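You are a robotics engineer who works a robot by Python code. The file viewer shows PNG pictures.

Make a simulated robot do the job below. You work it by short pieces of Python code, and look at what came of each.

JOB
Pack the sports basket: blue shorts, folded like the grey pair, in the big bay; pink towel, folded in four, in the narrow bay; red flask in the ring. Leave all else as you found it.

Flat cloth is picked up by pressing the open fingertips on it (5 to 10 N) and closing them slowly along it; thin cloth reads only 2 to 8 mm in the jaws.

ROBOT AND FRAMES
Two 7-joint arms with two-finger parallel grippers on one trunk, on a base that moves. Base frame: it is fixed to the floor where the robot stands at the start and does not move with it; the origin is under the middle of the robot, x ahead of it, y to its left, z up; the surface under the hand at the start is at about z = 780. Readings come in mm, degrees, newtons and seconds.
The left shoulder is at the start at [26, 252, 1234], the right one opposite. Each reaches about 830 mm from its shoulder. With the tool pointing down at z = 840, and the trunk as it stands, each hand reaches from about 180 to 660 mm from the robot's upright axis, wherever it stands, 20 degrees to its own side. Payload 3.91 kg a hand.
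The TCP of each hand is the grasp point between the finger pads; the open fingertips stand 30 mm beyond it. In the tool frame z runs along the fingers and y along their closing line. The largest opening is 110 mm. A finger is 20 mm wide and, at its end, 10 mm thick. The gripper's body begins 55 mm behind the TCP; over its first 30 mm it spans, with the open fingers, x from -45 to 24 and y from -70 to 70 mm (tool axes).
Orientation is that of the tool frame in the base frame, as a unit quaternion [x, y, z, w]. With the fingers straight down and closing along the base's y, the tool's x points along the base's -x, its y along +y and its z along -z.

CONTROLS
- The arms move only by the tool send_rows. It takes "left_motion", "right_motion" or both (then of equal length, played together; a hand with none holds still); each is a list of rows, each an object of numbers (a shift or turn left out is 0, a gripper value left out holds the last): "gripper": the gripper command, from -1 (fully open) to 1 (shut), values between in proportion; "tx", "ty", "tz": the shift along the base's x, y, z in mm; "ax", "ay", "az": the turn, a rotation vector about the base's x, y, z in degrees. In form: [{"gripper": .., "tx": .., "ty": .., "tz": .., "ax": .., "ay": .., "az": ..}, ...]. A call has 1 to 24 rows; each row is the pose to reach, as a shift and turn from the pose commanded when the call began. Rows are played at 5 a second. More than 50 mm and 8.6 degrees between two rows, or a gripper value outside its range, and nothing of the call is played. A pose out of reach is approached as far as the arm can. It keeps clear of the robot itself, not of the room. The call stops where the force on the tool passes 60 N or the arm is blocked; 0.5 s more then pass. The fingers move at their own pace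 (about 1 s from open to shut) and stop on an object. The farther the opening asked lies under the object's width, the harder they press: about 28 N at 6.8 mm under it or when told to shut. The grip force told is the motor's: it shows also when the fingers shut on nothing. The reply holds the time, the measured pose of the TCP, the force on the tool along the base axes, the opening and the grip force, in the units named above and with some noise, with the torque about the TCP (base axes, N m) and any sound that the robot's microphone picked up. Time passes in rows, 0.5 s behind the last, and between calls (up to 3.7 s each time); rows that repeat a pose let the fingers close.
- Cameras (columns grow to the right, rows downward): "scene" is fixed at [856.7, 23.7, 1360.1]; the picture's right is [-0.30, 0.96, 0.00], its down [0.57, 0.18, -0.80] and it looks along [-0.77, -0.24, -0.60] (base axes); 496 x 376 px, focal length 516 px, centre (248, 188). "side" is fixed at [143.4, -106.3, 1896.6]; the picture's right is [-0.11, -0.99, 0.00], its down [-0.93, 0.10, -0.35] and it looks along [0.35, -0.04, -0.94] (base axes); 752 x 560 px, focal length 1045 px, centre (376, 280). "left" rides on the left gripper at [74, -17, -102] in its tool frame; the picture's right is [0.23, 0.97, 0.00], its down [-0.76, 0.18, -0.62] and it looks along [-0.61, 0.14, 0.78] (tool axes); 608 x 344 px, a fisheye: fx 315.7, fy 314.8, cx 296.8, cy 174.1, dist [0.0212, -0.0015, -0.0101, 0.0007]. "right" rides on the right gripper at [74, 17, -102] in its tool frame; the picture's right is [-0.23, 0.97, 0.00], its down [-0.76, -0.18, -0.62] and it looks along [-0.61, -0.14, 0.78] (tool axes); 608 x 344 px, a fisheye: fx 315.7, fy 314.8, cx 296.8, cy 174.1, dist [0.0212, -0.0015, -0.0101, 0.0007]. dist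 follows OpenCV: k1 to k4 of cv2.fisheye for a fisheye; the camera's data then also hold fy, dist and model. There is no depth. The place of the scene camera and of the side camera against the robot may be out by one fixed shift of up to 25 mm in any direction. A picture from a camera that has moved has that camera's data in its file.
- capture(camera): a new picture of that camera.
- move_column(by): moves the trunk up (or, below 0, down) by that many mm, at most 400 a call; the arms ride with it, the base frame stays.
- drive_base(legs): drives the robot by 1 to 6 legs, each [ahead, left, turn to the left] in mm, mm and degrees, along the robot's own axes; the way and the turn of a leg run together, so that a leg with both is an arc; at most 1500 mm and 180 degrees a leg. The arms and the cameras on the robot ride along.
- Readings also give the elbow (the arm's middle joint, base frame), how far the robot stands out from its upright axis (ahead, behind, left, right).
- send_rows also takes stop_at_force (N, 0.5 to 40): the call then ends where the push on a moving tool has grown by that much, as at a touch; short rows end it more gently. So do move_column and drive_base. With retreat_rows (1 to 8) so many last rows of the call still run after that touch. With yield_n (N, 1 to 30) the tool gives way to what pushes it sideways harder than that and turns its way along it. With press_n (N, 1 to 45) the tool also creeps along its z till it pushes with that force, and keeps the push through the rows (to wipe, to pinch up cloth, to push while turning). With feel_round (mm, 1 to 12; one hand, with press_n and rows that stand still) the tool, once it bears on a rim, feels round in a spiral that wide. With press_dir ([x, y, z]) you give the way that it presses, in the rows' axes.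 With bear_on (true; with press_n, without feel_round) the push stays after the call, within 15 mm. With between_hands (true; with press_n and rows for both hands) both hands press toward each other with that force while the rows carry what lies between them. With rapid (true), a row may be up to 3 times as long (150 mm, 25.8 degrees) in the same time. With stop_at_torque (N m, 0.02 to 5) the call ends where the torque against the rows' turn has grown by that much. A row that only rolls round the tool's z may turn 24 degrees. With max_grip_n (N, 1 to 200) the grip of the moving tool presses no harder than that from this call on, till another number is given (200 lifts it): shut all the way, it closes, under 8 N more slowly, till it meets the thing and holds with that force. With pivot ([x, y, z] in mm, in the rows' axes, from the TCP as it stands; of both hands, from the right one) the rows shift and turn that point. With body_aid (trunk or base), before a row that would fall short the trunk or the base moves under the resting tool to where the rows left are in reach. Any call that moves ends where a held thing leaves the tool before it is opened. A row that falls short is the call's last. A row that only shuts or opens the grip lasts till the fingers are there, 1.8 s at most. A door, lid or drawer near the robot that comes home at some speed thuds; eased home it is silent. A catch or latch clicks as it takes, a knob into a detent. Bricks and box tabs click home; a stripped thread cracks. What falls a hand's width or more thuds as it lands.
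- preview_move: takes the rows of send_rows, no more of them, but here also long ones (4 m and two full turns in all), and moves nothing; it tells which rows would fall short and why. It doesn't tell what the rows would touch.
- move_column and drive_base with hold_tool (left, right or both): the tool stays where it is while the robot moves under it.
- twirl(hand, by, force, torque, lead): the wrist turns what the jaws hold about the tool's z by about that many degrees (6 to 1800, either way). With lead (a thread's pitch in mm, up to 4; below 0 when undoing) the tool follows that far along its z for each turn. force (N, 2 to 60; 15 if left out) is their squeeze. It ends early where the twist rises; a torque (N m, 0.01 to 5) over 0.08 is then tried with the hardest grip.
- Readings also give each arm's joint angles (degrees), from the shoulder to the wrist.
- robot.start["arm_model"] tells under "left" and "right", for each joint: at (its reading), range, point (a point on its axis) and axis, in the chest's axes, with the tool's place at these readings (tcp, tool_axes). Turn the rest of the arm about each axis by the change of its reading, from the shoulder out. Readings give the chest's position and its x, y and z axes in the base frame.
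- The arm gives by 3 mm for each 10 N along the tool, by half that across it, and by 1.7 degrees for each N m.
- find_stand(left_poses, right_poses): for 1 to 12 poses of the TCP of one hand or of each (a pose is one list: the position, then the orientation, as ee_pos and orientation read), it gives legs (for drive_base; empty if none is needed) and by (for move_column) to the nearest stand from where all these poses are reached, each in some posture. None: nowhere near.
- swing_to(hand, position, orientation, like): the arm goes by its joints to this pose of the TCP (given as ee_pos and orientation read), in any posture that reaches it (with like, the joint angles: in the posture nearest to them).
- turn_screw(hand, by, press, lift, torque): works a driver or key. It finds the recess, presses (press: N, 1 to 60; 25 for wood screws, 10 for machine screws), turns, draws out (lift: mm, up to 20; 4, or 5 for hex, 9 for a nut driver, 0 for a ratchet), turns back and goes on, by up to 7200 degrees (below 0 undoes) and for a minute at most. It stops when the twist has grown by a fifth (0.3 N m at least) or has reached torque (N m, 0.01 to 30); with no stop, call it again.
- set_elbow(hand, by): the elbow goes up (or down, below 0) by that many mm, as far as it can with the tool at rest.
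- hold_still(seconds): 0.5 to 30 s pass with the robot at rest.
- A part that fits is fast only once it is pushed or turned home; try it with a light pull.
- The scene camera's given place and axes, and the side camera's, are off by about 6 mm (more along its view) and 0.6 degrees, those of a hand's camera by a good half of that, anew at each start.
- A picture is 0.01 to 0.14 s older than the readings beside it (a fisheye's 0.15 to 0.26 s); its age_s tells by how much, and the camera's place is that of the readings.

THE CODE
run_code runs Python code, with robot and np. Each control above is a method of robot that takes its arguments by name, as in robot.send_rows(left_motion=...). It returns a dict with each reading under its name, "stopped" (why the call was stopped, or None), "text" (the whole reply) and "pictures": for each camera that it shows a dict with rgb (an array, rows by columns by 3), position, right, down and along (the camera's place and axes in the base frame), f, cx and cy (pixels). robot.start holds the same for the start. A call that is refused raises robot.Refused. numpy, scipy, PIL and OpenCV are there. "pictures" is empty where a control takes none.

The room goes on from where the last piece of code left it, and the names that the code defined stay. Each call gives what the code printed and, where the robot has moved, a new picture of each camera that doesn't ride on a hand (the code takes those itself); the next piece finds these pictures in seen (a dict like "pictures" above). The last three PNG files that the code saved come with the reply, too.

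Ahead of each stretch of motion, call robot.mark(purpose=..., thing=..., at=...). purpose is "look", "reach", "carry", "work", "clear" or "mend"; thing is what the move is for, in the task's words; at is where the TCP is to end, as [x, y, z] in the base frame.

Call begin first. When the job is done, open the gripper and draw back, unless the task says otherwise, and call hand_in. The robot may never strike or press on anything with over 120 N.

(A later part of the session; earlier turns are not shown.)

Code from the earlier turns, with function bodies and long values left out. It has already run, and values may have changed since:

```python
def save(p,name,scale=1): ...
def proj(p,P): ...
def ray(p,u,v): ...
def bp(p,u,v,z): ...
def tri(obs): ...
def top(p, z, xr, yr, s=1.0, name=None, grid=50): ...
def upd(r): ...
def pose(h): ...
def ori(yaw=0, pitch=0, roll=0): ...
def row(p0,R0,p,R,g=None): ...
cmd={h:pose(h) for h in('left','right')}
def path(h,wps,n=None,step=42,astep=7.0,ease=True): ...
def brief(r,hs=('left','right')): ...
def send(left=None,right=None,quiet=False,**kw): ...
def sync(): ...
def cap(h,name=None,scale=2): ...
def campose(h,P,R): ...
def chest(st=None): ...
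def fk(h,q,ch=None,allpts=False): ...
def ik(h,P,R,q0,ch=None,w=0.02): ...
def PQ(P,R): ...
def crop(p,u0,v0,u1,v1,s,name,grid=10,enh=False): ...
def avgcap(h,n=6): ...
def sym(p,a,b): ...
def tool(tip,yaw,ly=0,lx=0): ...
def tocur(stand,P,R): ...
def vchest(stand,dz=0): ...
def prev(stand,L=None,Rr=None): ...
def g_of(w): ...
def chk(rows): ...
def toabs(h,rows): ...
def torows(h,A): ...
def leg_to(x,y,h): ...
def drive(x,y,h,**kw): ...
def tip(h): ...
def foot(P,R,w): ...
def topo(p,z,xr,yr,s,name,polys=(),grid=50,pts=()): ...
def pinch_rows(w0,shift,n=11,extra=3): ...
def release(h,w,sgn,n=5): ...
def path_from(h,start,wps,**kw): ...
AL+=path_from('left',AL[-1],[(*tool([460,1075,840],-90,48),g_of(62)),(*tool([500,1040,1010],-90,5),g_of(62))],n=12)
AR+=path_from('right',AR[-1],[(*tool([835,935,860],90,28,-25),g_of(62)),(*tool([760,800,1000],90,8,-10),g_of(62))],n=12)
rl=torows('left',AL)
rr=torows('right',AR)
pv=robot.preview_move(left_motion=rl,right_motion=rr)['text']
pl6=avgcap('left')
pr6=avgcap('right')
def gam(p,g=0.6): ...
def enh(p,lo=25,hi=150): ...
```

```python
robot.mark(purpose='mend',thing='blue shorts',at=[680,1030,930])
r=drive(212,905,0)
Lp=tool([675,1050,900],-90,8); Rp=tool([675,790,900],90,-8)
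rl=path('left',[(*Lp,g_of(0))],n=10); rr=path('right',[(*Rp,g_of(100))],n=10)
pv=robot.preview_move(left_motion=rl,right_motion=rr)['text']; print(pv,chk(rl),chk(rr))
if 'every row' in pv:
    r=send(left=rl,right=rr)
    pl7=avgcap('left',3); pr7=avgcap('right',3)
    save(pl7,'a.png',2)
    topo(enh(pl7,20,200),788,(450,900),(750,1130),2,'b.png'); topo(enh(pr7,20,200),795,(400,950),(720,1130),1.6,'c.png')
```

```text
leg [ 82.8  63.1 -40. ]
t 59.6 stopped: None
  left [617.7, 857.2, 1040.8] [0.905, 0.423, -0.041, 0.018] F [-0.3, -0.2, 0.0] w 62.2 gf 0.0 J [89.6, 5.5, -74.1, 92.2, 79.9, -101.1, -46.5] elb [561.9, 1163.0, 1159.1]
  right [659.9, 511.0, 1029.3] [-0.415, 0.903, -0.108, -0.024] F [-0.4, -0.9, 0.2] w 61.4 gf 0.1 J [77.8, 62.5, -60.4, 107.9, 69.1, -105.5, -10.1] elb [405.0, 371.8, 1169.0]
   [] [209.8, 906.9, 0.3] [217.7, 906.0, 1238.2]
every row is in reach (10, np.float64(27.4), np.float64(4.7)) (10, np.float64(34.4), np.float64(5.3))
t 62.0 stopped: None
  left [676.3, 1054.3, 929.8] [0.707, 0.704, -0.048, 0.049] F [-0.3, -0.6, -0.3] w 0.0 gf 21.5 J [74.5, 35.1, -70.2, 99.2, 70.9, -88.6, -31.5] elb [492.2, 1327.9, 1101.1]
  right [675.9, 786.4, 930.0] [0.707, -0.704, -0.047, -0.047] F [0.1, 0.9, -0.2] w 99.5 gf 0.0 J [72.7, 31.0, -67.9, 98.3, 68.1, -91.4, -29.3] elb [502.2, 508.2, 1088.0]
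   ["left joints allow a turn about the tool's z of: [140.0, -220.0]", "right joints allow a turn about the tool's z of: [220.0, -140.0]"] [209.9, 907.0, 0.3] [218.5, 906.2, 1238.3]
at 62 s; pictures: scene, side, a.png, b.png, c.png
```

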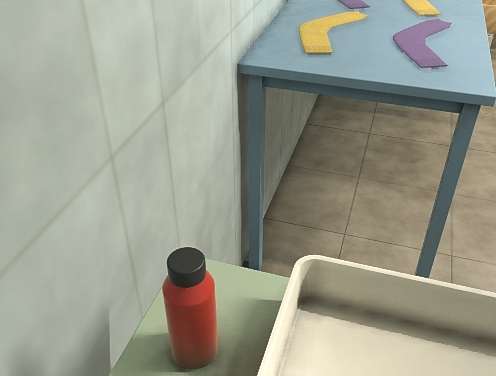

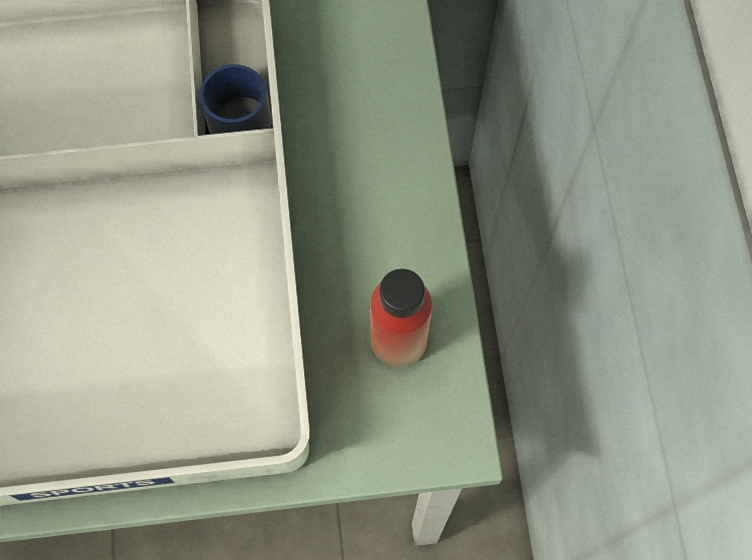

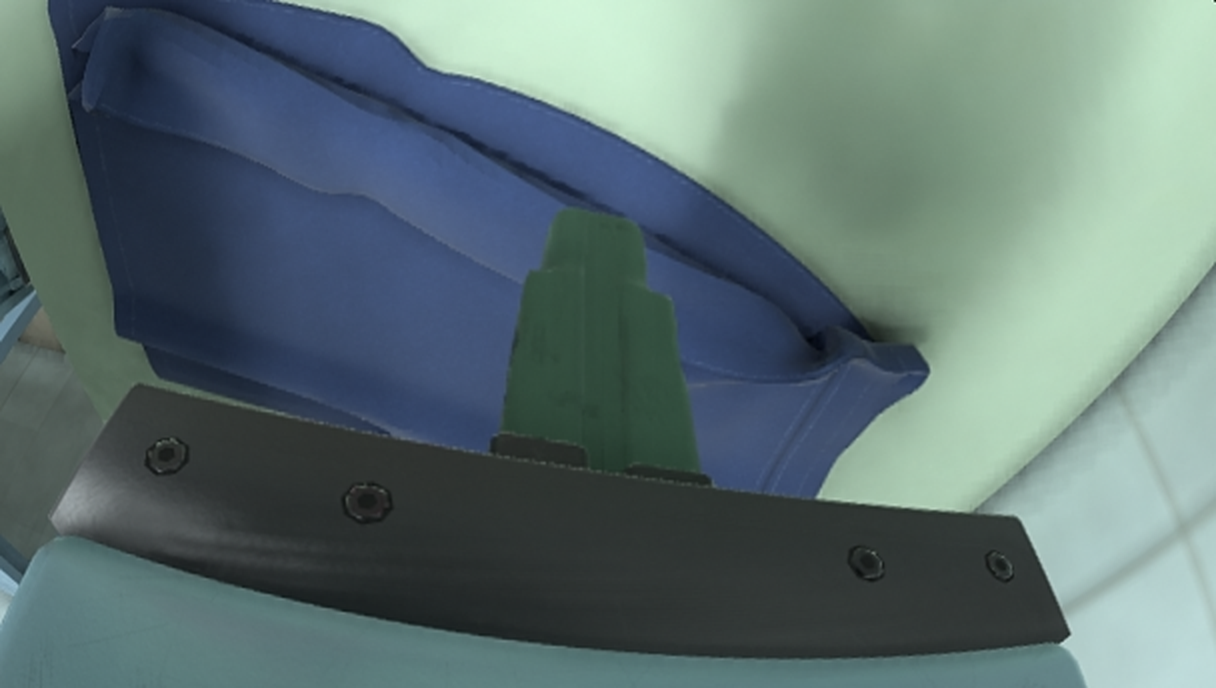

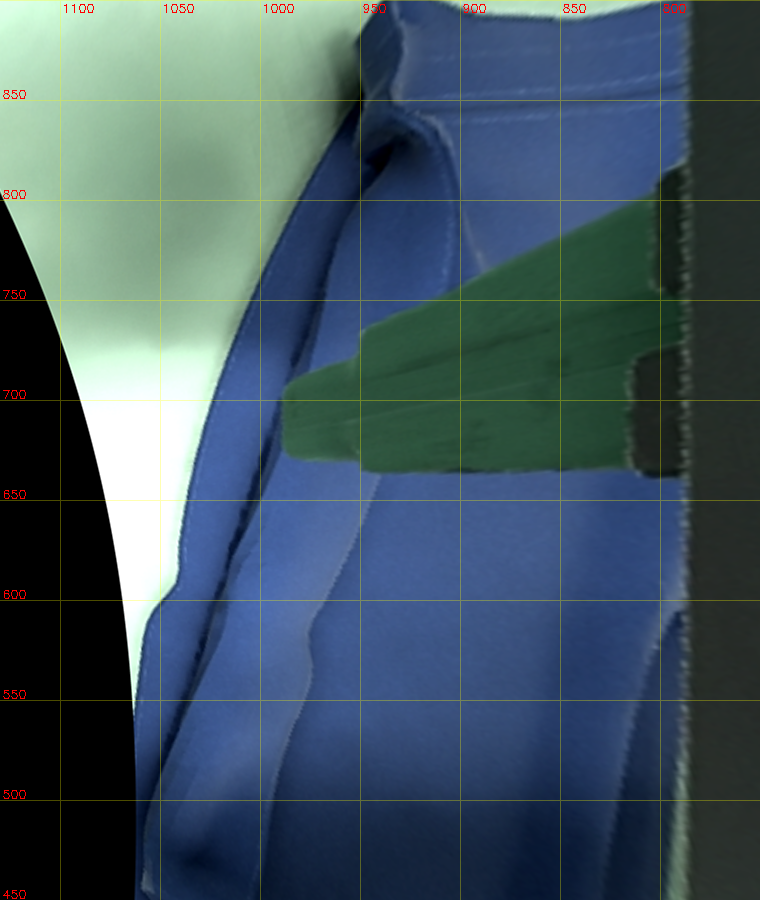

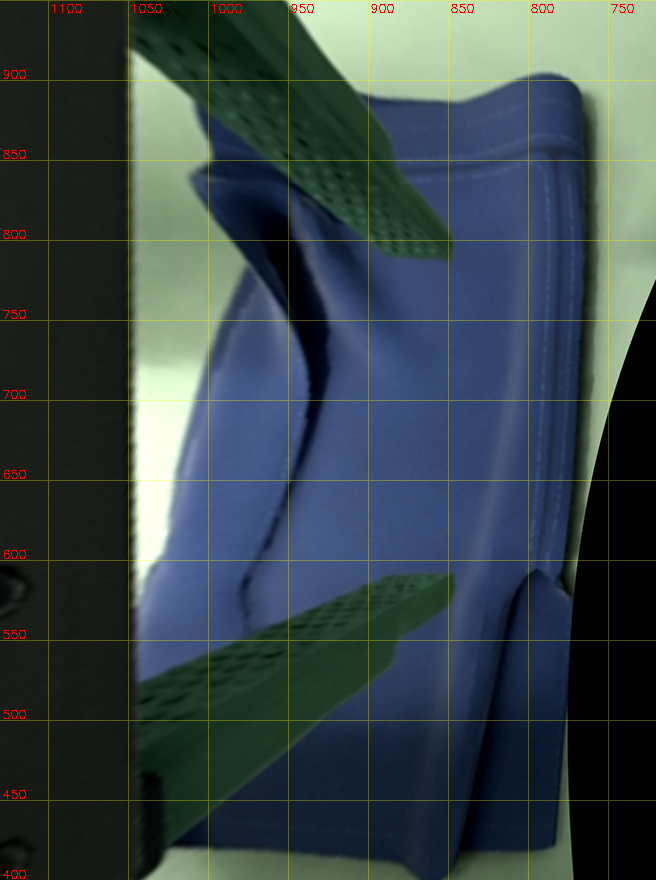

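```python
robot.mark(purpose='mend',thing='blue shorts',at=[665,786,820])
rl=path('left',[(*tool([690,1014,797],-90,5),None)],n=5); rr=path('right',[(*tool([665,830,804],90,-5),None)],n=5)
r=send(left=rl,right=rr,quiet=True)
dn=[dict(tz=-3)]+[dict(tz=-5)]*5
rl=dn+[dict(tz=-5)]*9; rr=dn+[dict(tz=-5,ty=-38*i/8) for i in range(1,9)]+[dict(tz=-5,ty=-38)]
r=send(left=rl,right=rr,press_n=4,press_dir=[0,0,-1]); print(tip('left'),tip('right'))
pl8=cap('left','a.png'); pr8=cap('right','b.png')
```

```text
t 67.4 stopped: None
  left [691.2, 1017.1, 813.7] [0.708, 0.704, -0.033, 0.031] F [0.5, -1.2, 4.2] w 0.0 gf 21.6 J [68.7, 24.0, -77.2, 81.2, 62.0, -78.6, -35.6] elb [497.9, 1268.0, 1057.0]
  right [664.9, 791.7, 819.0] [-0.706, 0.706, 0.033, 0.035] F [-0.6, 4.0, 4.2] w 99.5 gf 0.1 J [64.5, 27.7, -73.5, 89.7, 58.6, -81.5, -32.0] elb [482.9, 526.1, 1045.2]
   ["left joints allow a turn about the tool's z of: [140.0, -250.0]", "right joints allow a turn about the tool's z of: [250.0, -150.0]"] [209.9, 907.0, 0.3] [218.0, 906.5, 1238.3]
[ 691.10750103 1014.38629634  783.82313175] [664.98478902 794.58282662 789.13895311]
at 67 s; pictures: scene, side, a.png, b.png
```

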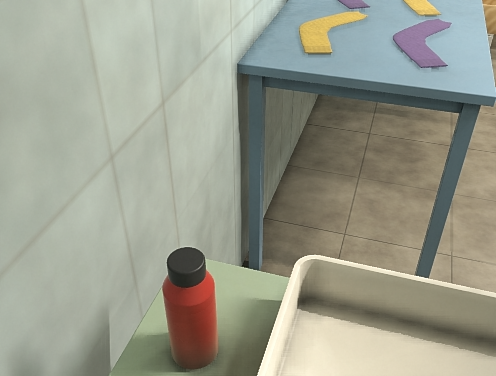

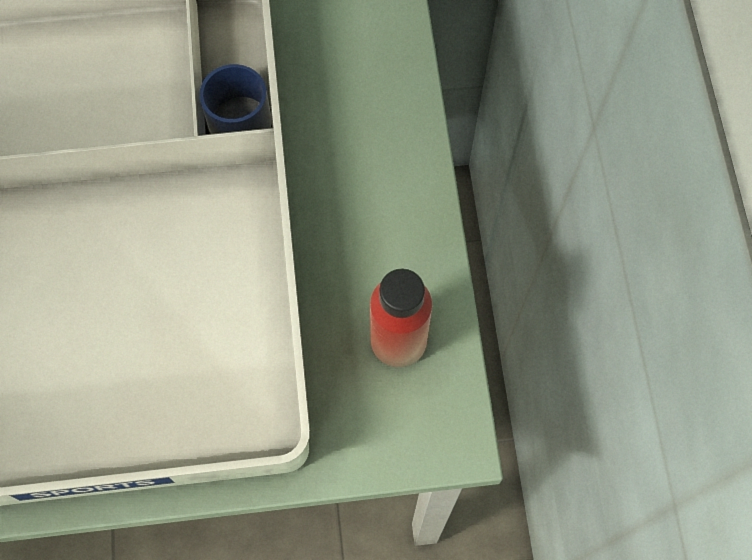

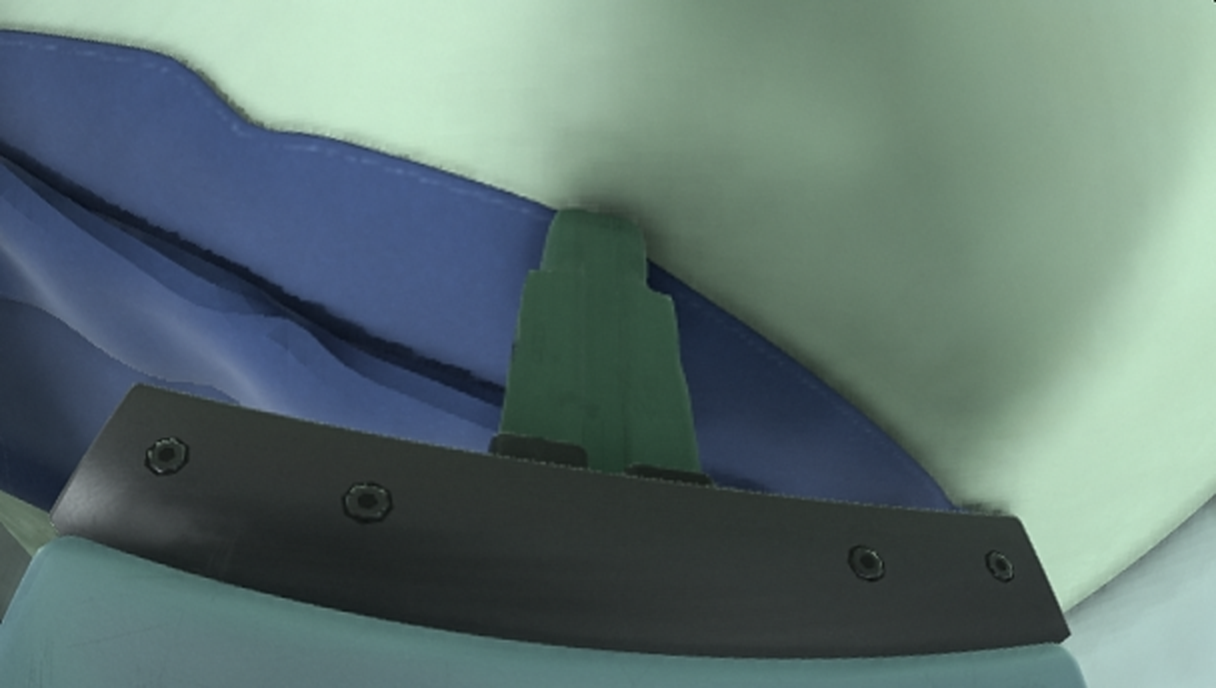

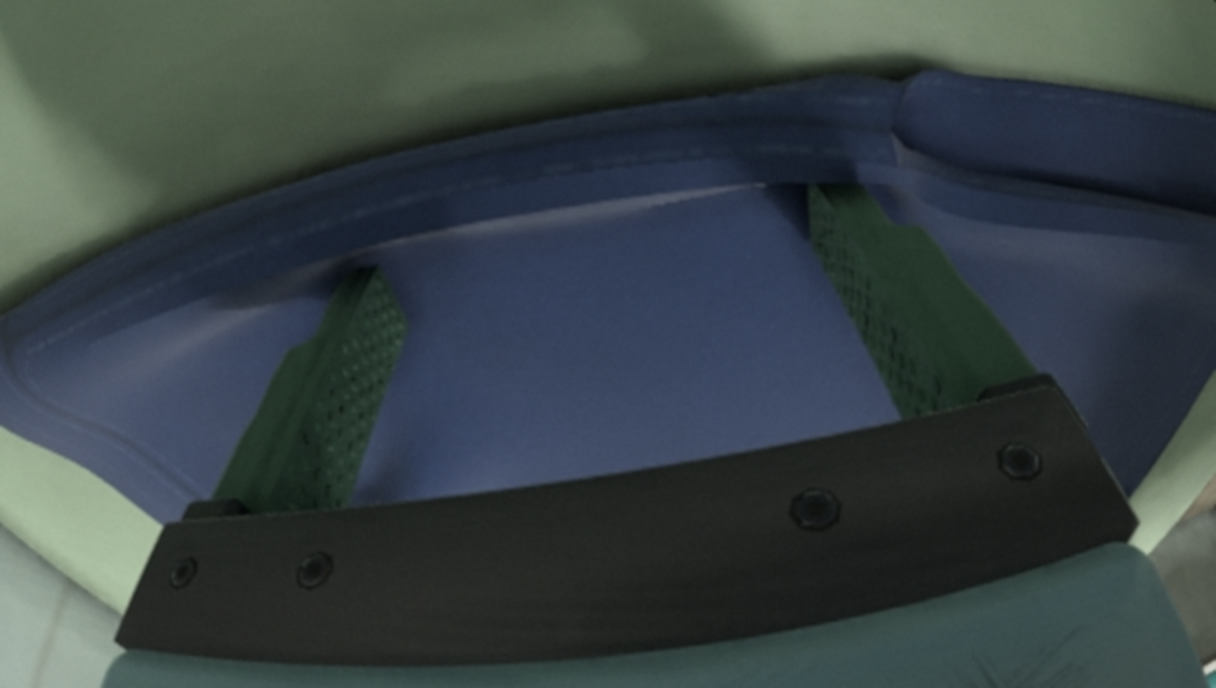

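```python
robot.mark(purpose='mend',thing='blue shorts',at=[640,1010,900])
rl=path('left',[(*tool([688,1016,815],-90,5),1),(*tool([640,1005,880],-90,8),g_of(100))],n=6)
r=send(left=rl)
pl8=avgcap('left',3); save(pl8,'a.png',2)
topo(enh(pl8,20,200),795,(400,920),(750,1130),2,'b.png')
```

```text
t 69.7 stopped: None
  left [640.1, 1008.5, 907.2] [0.704, 0.707, -0.046, 0.049] F [0.0, 0.0, -0.1] w 99.2 gf 0.1 J [71.3, 30.9, -72.6, 103.5, 65.9, -88.4, -22.9] elb [494.0, 1305.9, 1079.0]
   ["left joints allow a turn about the tool's z of: [150.0, -210.0]"] [209.9, 907.0, 0.3] [218.2, 906.4, 1238.3]
at 70 s; pictures: scene, side, a.png, b.png
```

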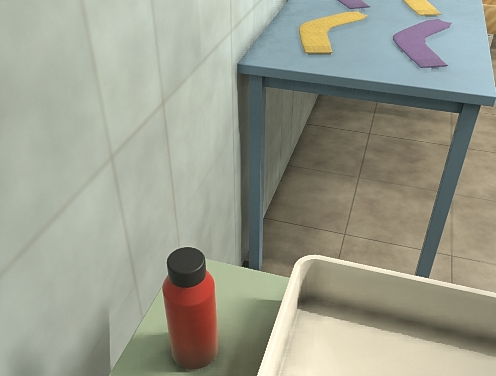

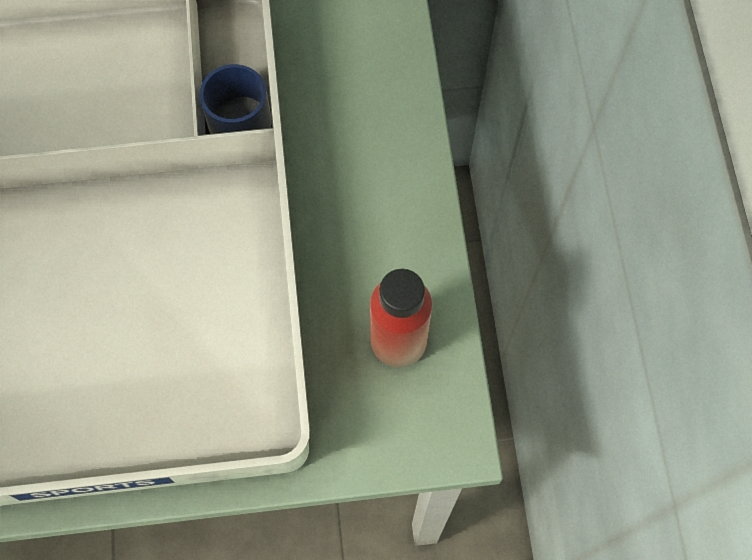

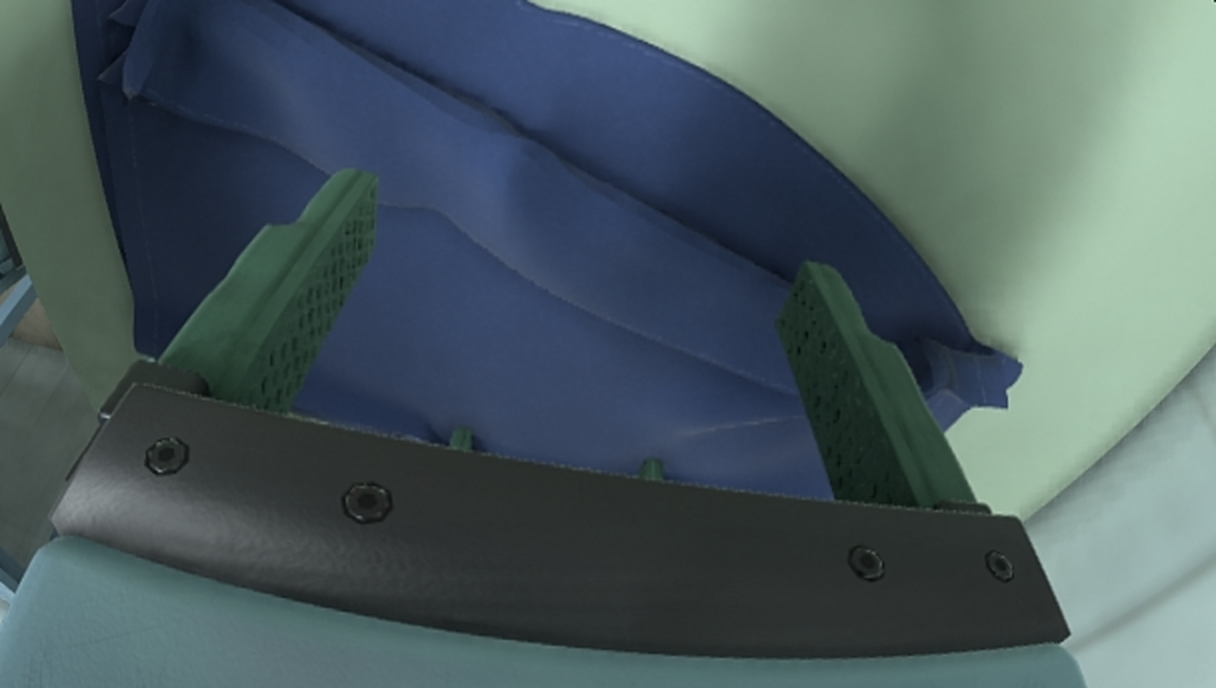

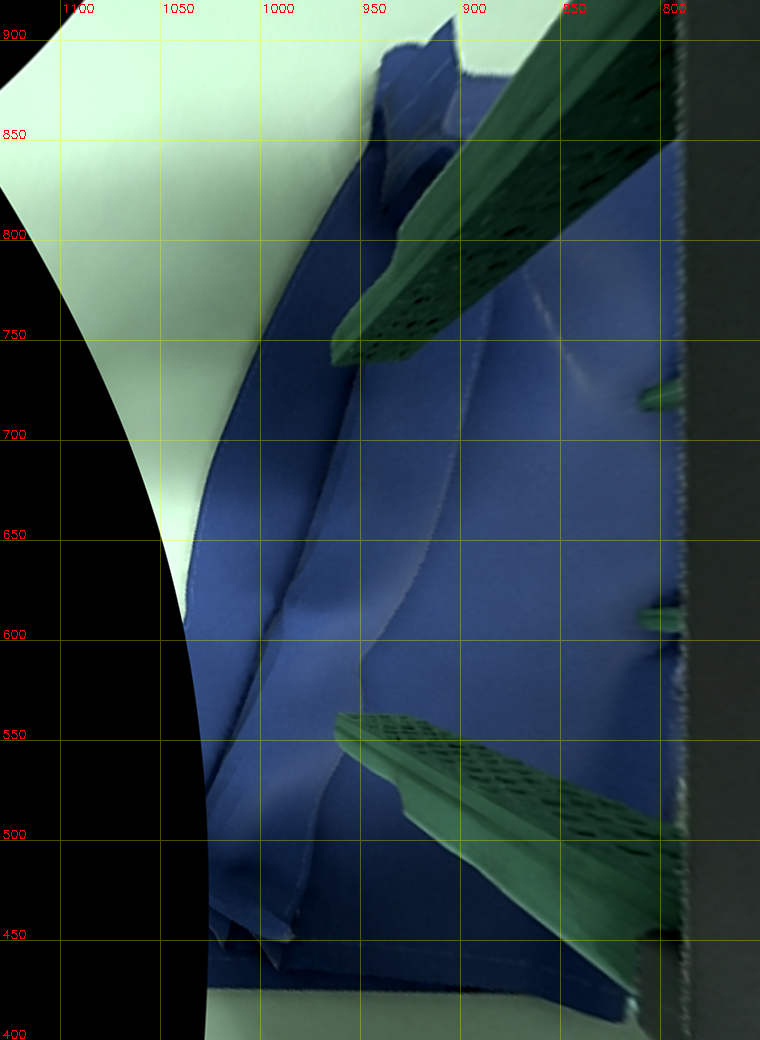

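```python
robot.mark(purpose='mend',thing='blue shorts',at=[655,1065,820])
rl=path('left',[(*tool([612,955,830],-106,8),None),(*tool([612,951,805],-108,6),None)],n=6)
pv=robot.preview_move(left_motion=rl)['text']; print(pv,chk(rl))
r=send(left=rl,quiet=True)
d=np.array([0.31,0.95])
rl=[dict(tz=-4),dict(tz=-7),dict(tz=-8),dict(tz=-8)]+[dict(tz=-8,tx=d[0]*115*i/14,ty=d[1]*115*i/14) for i in range(1,15)]
rr=[dict(tz=0)]*len(rl)
r=send(left=rl,right=rr,press_n=3.5,press_dir=[0,0,-1]); print(tip('left'),tip('right'))
pl8=cap('left','a.png')
```

```text
every row is in reach (6, np.float64(22.2), np.float64(4.5))
t 75.5 stopped: None
  left [646.9, 1061.1, 813.9] [0.804, 0.592, -0.031, 0.043] F [-0.7, -4.0, 4.6] w 99.2 gf 0.0 J [66.8, 35.1, -79.3, 94.8, 62.5, -76.2, -49.0] elb [470.0, 1326.0, 1064.0]
  right [665.4, 790.0, 819.2] [0.706, -0.706, -0.032, -0.035] F [-0.1, 2.8, 4.0] w 99.5 gf 0.2 J [64.5, 27.7, -73.5, 89.6, 58.6, -81.6, -32.1] elb [482.9, 526.1, 1045.2]
   ["left joints allow a turn about the tool's z of: [130.0, -270.0]", "right joints allow a turn about the tool's z of: [250.0, -150.0]"] [209.9, 907.0, 0.3] [217.7, 905.8, 1238.3]
[ 646.9319299  1057.92357531  784.06865228] [665.5271918  792.8406169  789.33505872]
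at 76 s; pictures: scene, side, a.png
```

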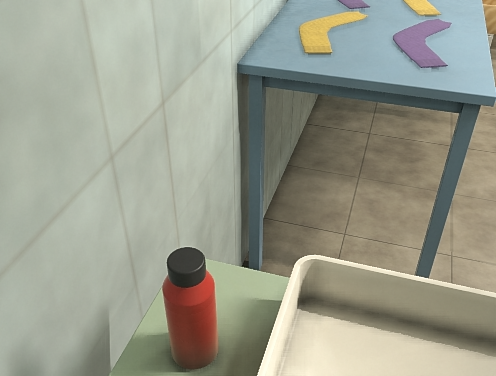

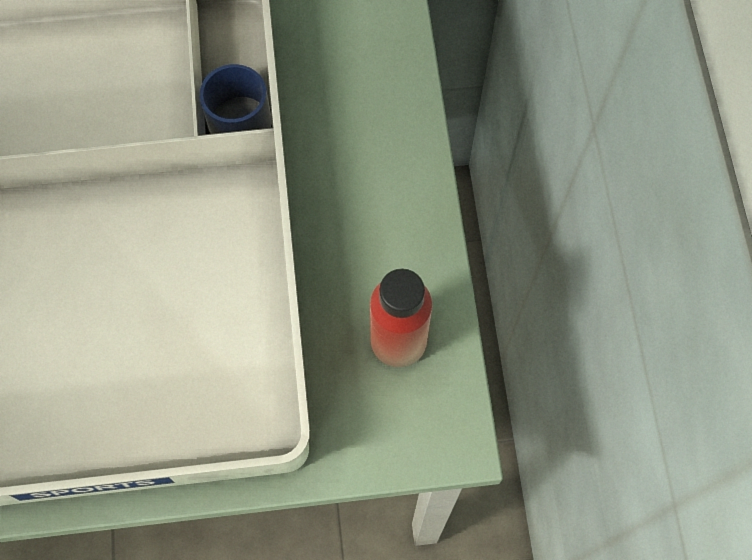

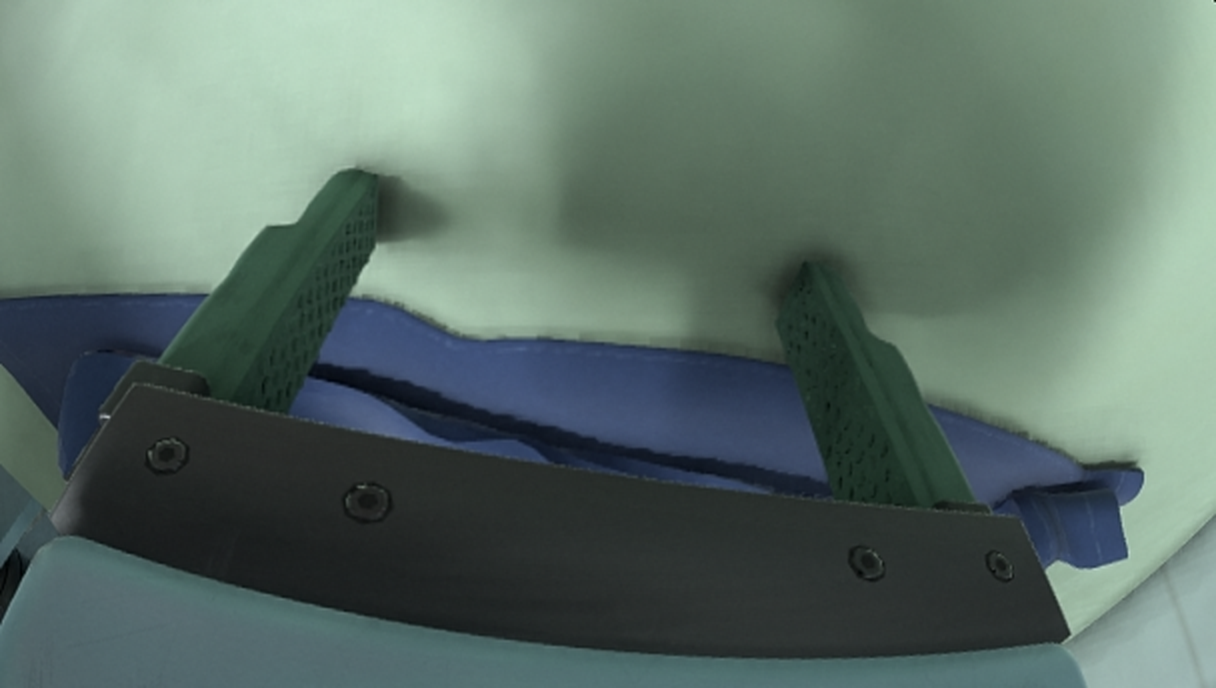

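```python
robot.mark(purpose='mend',thing='blue shorts',at=[630,1020,920])
rl=path('left',[(*tool([645,1056,820],-106,6),None),(*tool([625,1020,895],-100,6),g_of(60))],n=5)
r=send(left=rl)
pl9=avgcap('left',4); save(enh(pl9,10,190),'a.png',2)
topo(enh(pl9,20,200),797,(400,920),(750,1130),2,'b.png')
pr9=avgcap('right',3); save(enh(pr9,10,190),'c.png',2)
```

```text
t 77.0 stopped: None
  left [625.6, 1025.5, 923.5] [0.767, 0.639, -0.033, 0.04] F [0.0, -0.1, -0.2] w 60.3 gf 0.1 J [73.5, 34.2, -73.9, 108.5, 67.9, -90.3, -31.0] elb [492.1, 1322.0, 1093.1]
   ["left joints allow a turn about the tool's z of: [140.0, -220.0]"] [209.9, 907.0, 0.3] [218.1, 906.2, 1238.3]
at 77 s; pictures: scene, side, a.png, b.png, c.png
```

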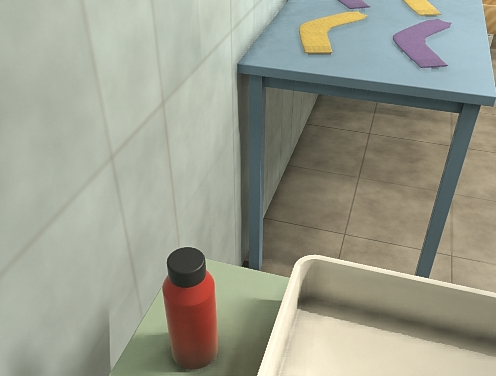

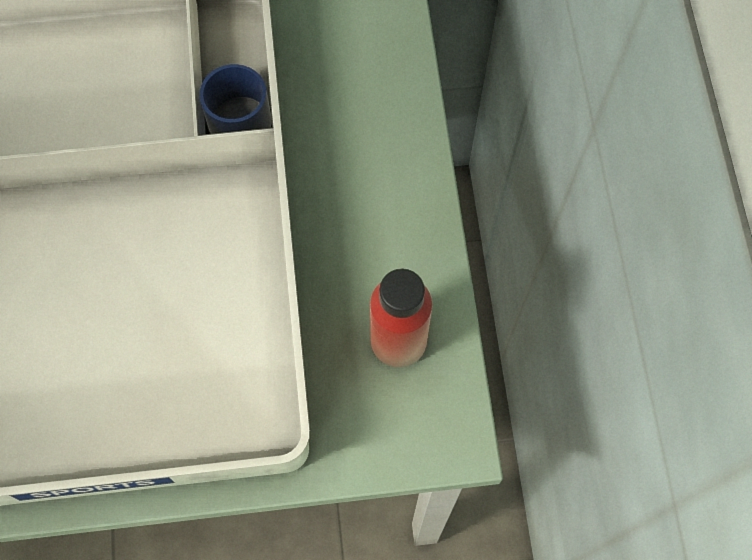

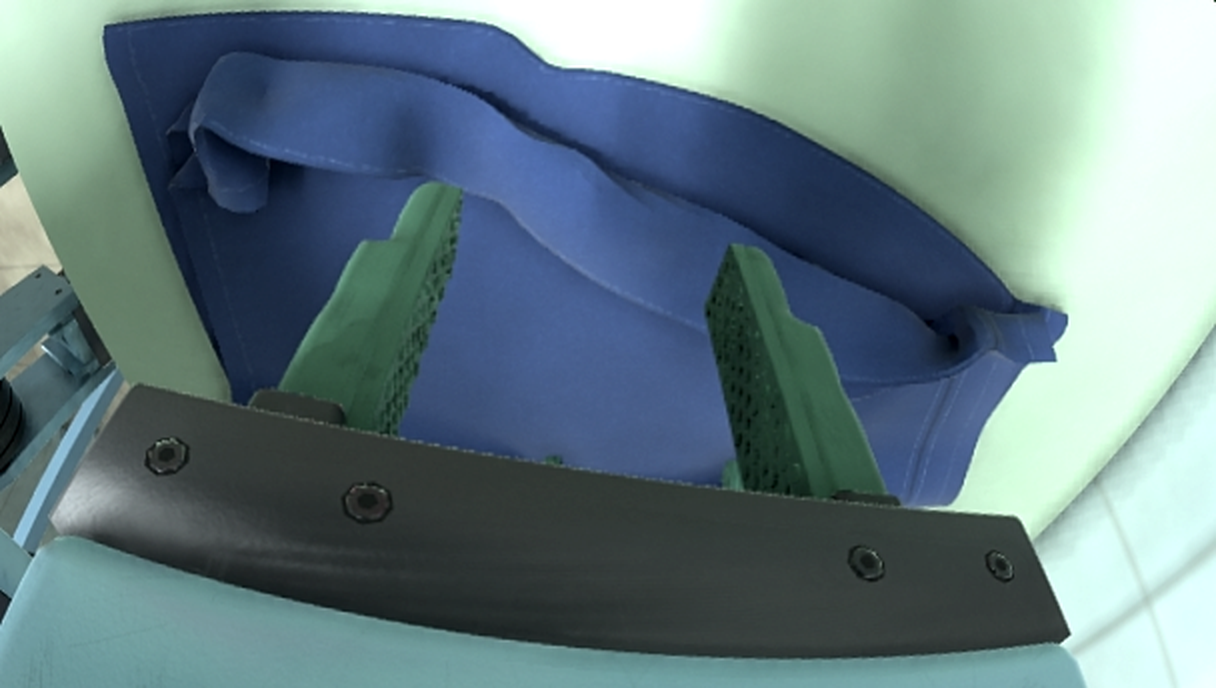

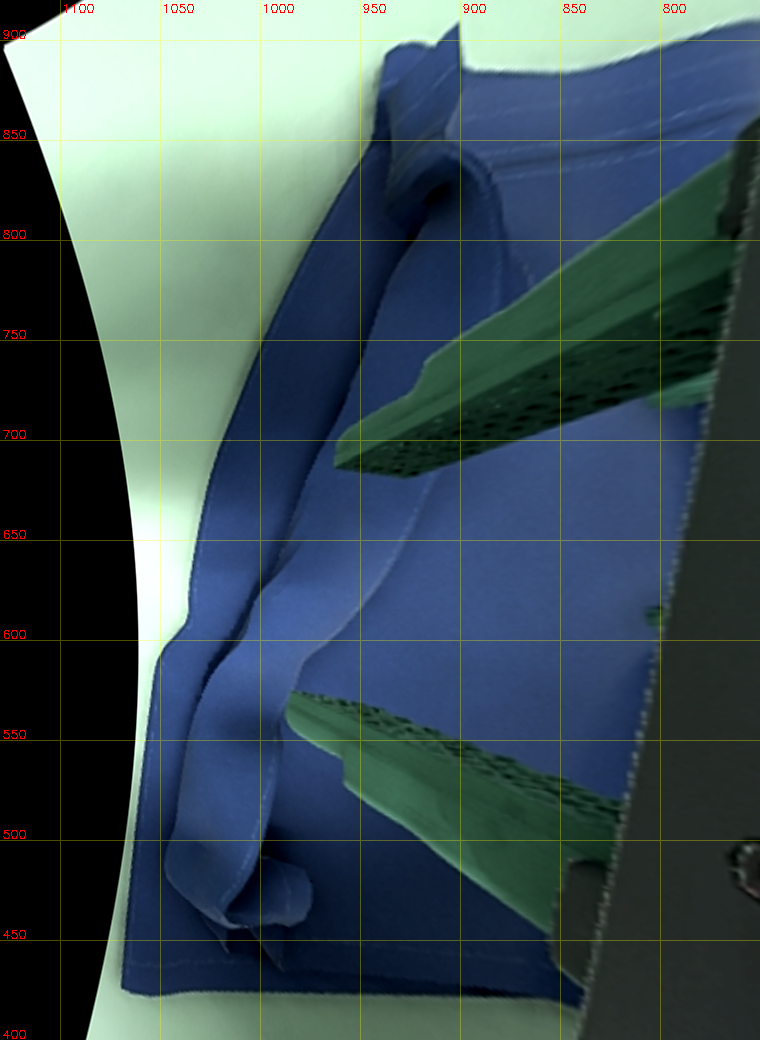

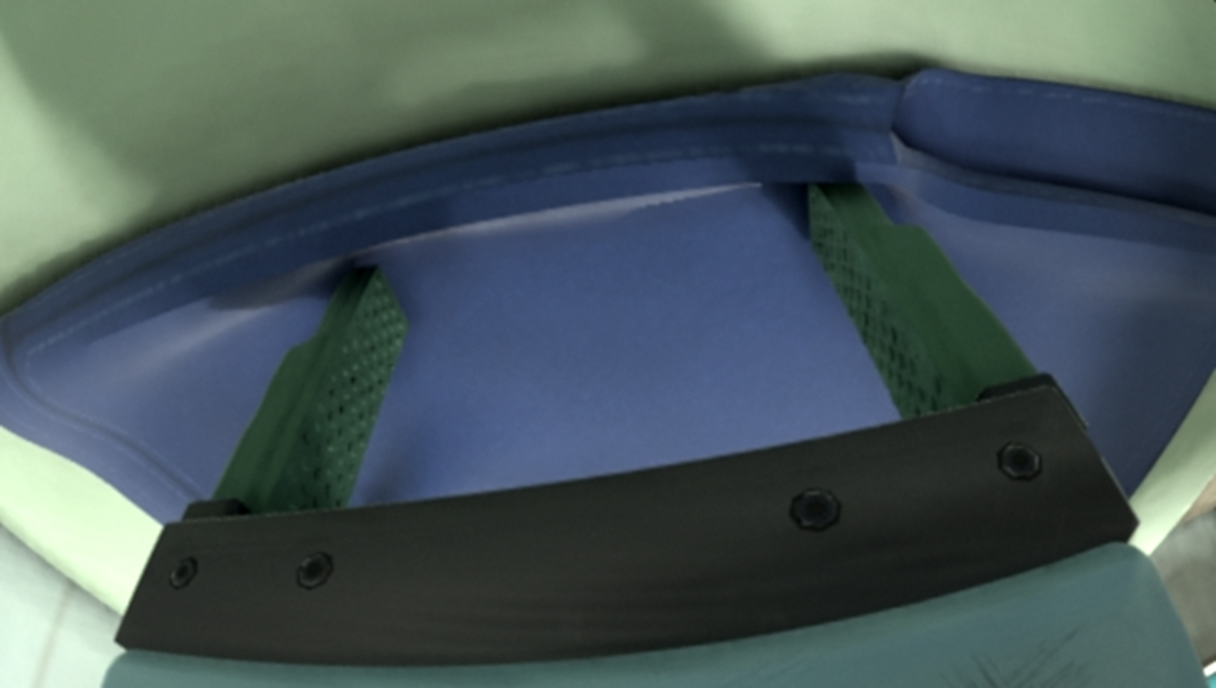

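```python
robot.mark(purpose='mend',thing='blue shorts',at=[600,1062,819])
A=toabs('left',path('left',[(*tool([566,950,835],-113,2),g_of(90)),(*tool([564,946,790],-114,0),g_of(90))],n=7))
A+=path_from('left',A[-1],[(*tool([585,1010,789],-109,0),g_of(90)),(*tool([598,1062,790],-105,0),g_of(90))],n=13)
rl=torows('left',A)
pv=robot.preview_move(left_motion=rl)['text']; print(pv,chk(rl))
if 'every row' in pv:
    r=send(left=rl[:7]); p=cap('left','a.png')
    if abs(r['left_force'][2])<6:
        r=send(left=torows('left',A[7:])); p=cap('left','b.png')
```

```text
every row is in reach (20, np.float64(32.5), np.float64(3.5))
t 78.8 stopped: None
  left [564.5, 947.9, 818.6] [0.842, 0.539, 0.001, 0.0] F [0.2, 0.0, 0.9] w 90.3 gf 0.1 J [67.4, 20.3, -87.9, 101.9, 54.3, -86.8, -33.0] elb [495.9, 1246.8, 1043.0]
   ["left joints allow a turn about the tool's z of: [150.0, -250.0]"] [209.9, 907.0, 0.3] [217.9, 906.2, 1238.5]
t 81.7 stopped: None
  left [598.5, 1064.1, 817.8] [0.797, 0.605, 0.002, -0.001] F [0.1, -0.4, -0.1] w 90.3 gf 0.1 J [66.7, 37.0, -83.6, 105.2, 57.1, -82.3, -37.0] elb [464.1, 1336.1, 1065.0]
   ["left joints allow a turn about the tool's z of: [140.0, -260.0]"] [209.9, 907.0, 0.3] [217.9, 906.3, 1238.4]
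at 82 s; pictures: scene, side, a.png, b.png
```

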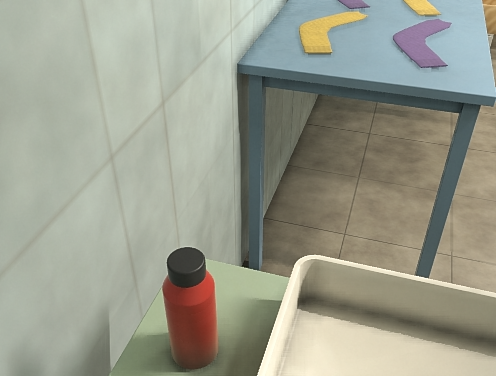

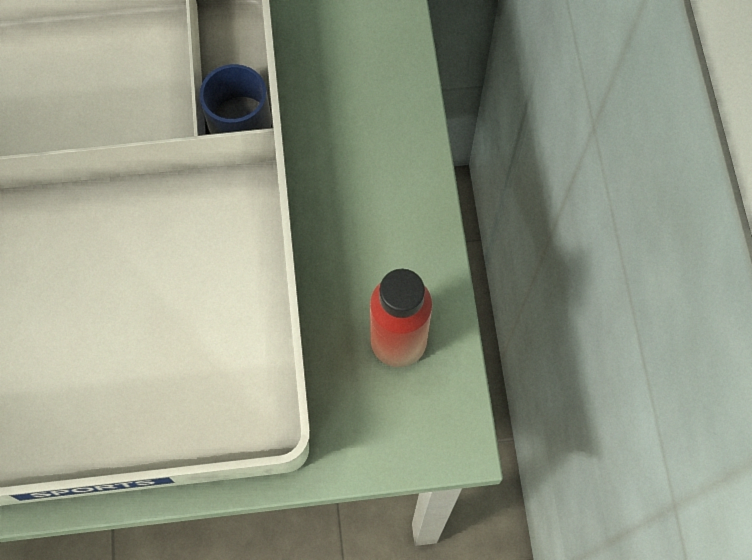

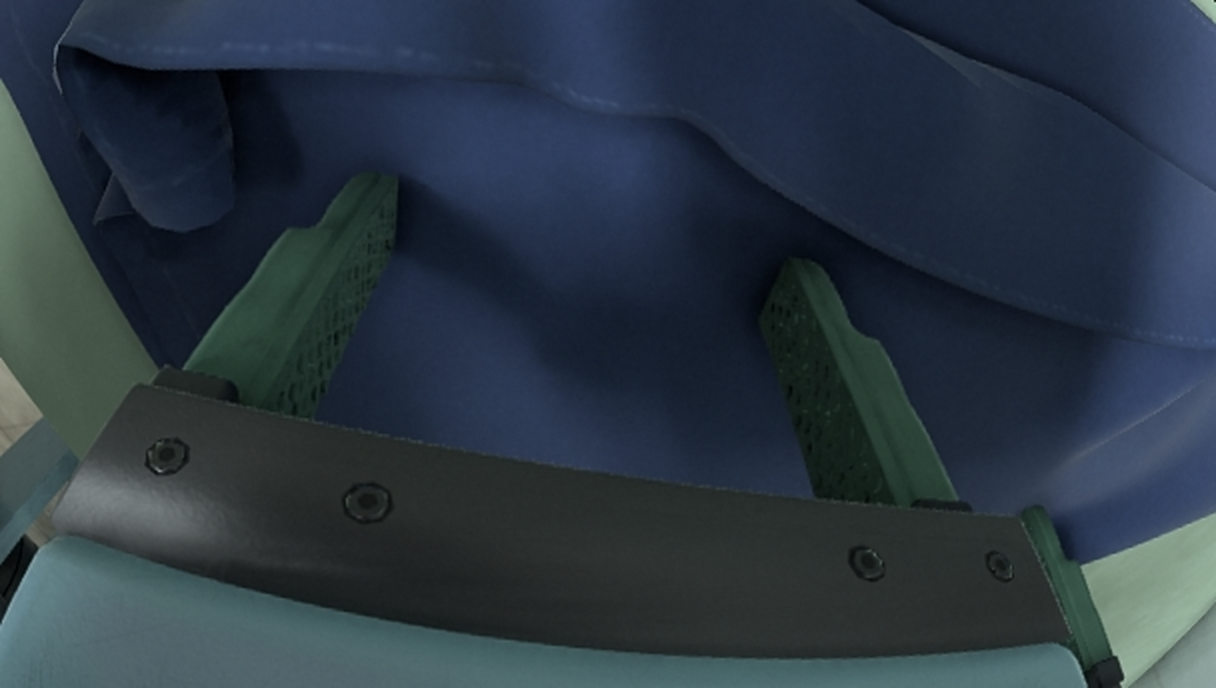

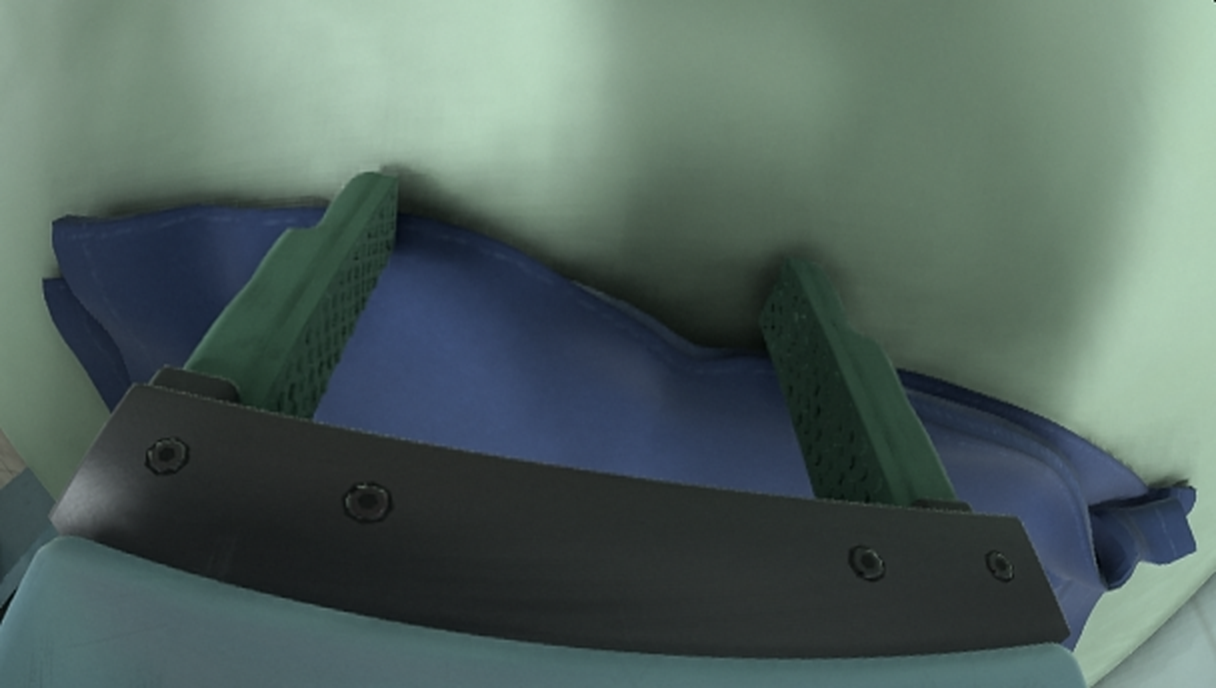

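```python
robot.mark(purpose='mend',thing='blue shorts',at=[700,1030,930])
rl=path('left',[(*tool([605,1066,825],-105,2),None),(*tool([700,1025,900],-95,6),g_of(40))],n=6)
r=send(left=rl)
pl9=avgcap('left',4); save(enh(pl9,10,190),'a.png',2)
topo(enh(pl9,20,200),797,(400,920),(750,1130),2,'b.png')
```

```text
t 83.5 stopped: None
  left [700.4, 1029.6, 928.5] [0.741, 0.67, -0.034, 0.036] F [-0.1, 0.1, -0.2] w 40.3 gf 0.1 J [78.6, 28.9, -74.1, 91.2, 71.2, -88.5, -37.4] elb [516.1, 1295.0, 1111.0]
   ["left joints allow a turn about the tool's z of: [130.0, -230.0]"] [209.9, 907.0, 0.3] [218.0, 906.3, 1238.3]
at 83 s; pictures: scene, side, a.png, b.png
```

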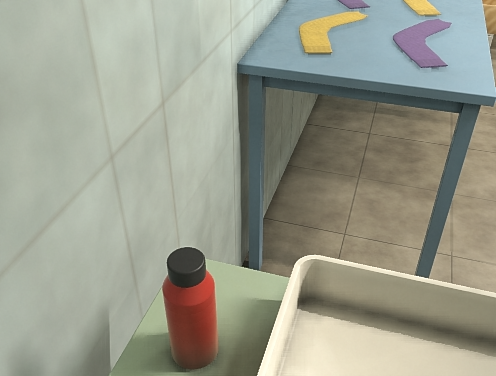

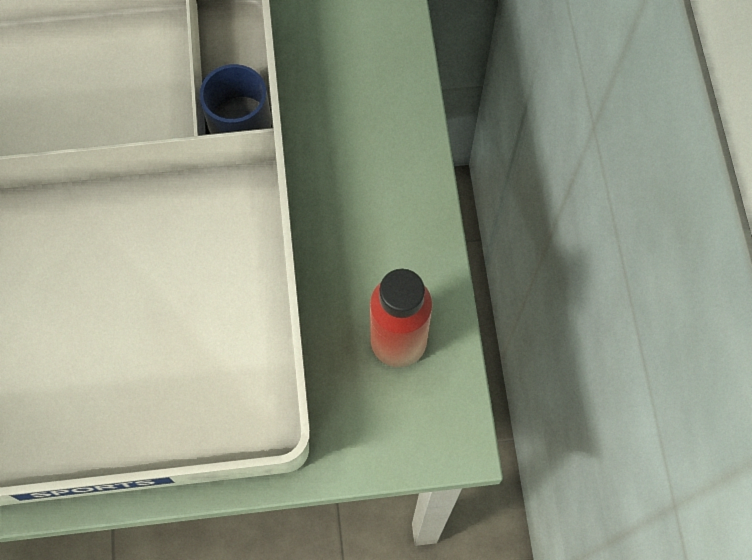

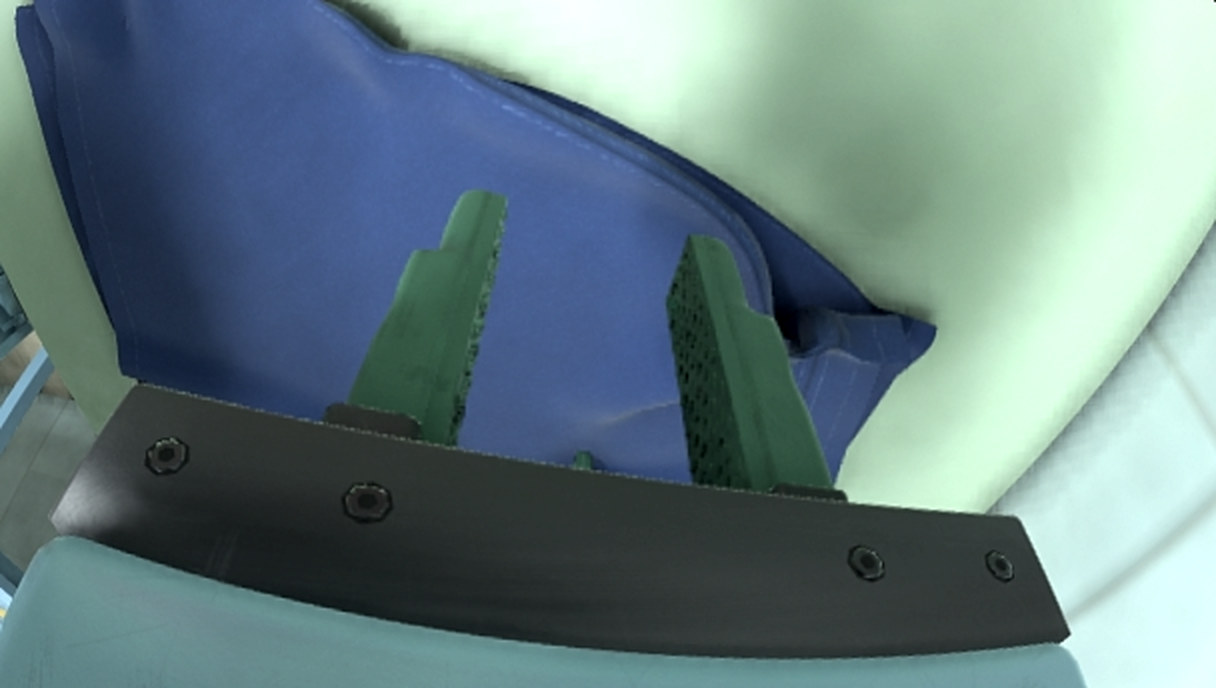

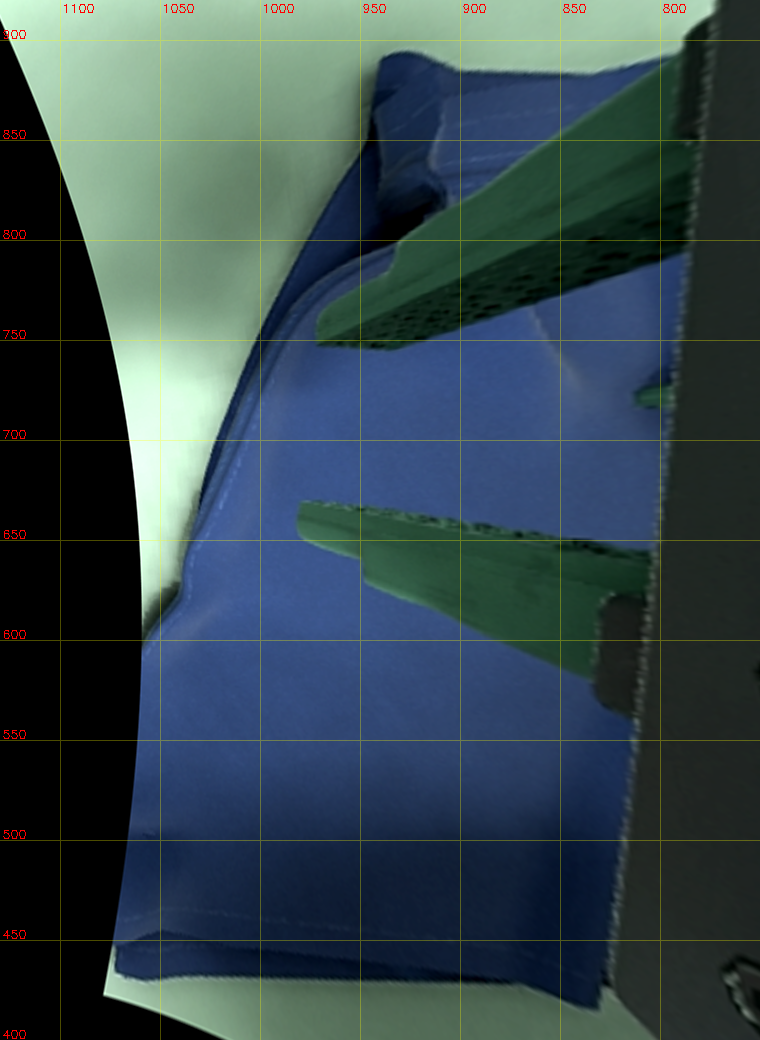

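```python
robot.mark(purpose='reach',thing='blue shorts',at=[643,1003,870])
rl=path('left',[(*tool([643,1003,850],-90,4),g_of(80))],n=6)
rr=path('right',[(*tool([662,796,825],90,-5),None),(*tool([643,812,850],90,-4),g_of(80))],n=6)
r=send(left=rl,right=rr)
pl10=avgcap('left',3); pr10=avgcap('right',3); save(enh(pr10,10,190),'a.png',2)
topo(enh(pl10,20,200),795,(400,920),(730,1130),1.7,'b.png',foot(*pose('left'),80)); topo(enh(pr10,20,200),797,(400,920),(730,1130),1.7,'c.png',foot(*pose('right'),80))
```

```text
t 85.1 stopped: None
  left [643.9, 1007.4, 878.4] [0.71, 0.704, -0.024, 0.024] F [0.1, 0.0, -0.1] w 80.3 gf 0.0 J [73.0, 28.8, -78.8, 99.3, 64.4, -86.3, -23.0] elb [502.1, 1294.0, 1081.9]
  right [643.2, 809.2, 879.1] [0.707, -0.707, -0.022, -0.021] F [0.2, 0.5, -0.4] w 79.5 gf 0.1 J [68.0, 27.5, -72.1, 99.5, 60.5, -91.2, -24.0] elb [495.1, 527.0, 1059.9]
   ["left joints allow a turn about the tool's z of: [150.0, -220.0]", "right joints allow a turn about the tool's z of: [220.0, -150.0]"] [209.9, 907.0, 0.3] [218.3, 906.2, 1238.3]
at 85 s; pictures: scene, side, a.png, b.png, c.png
```

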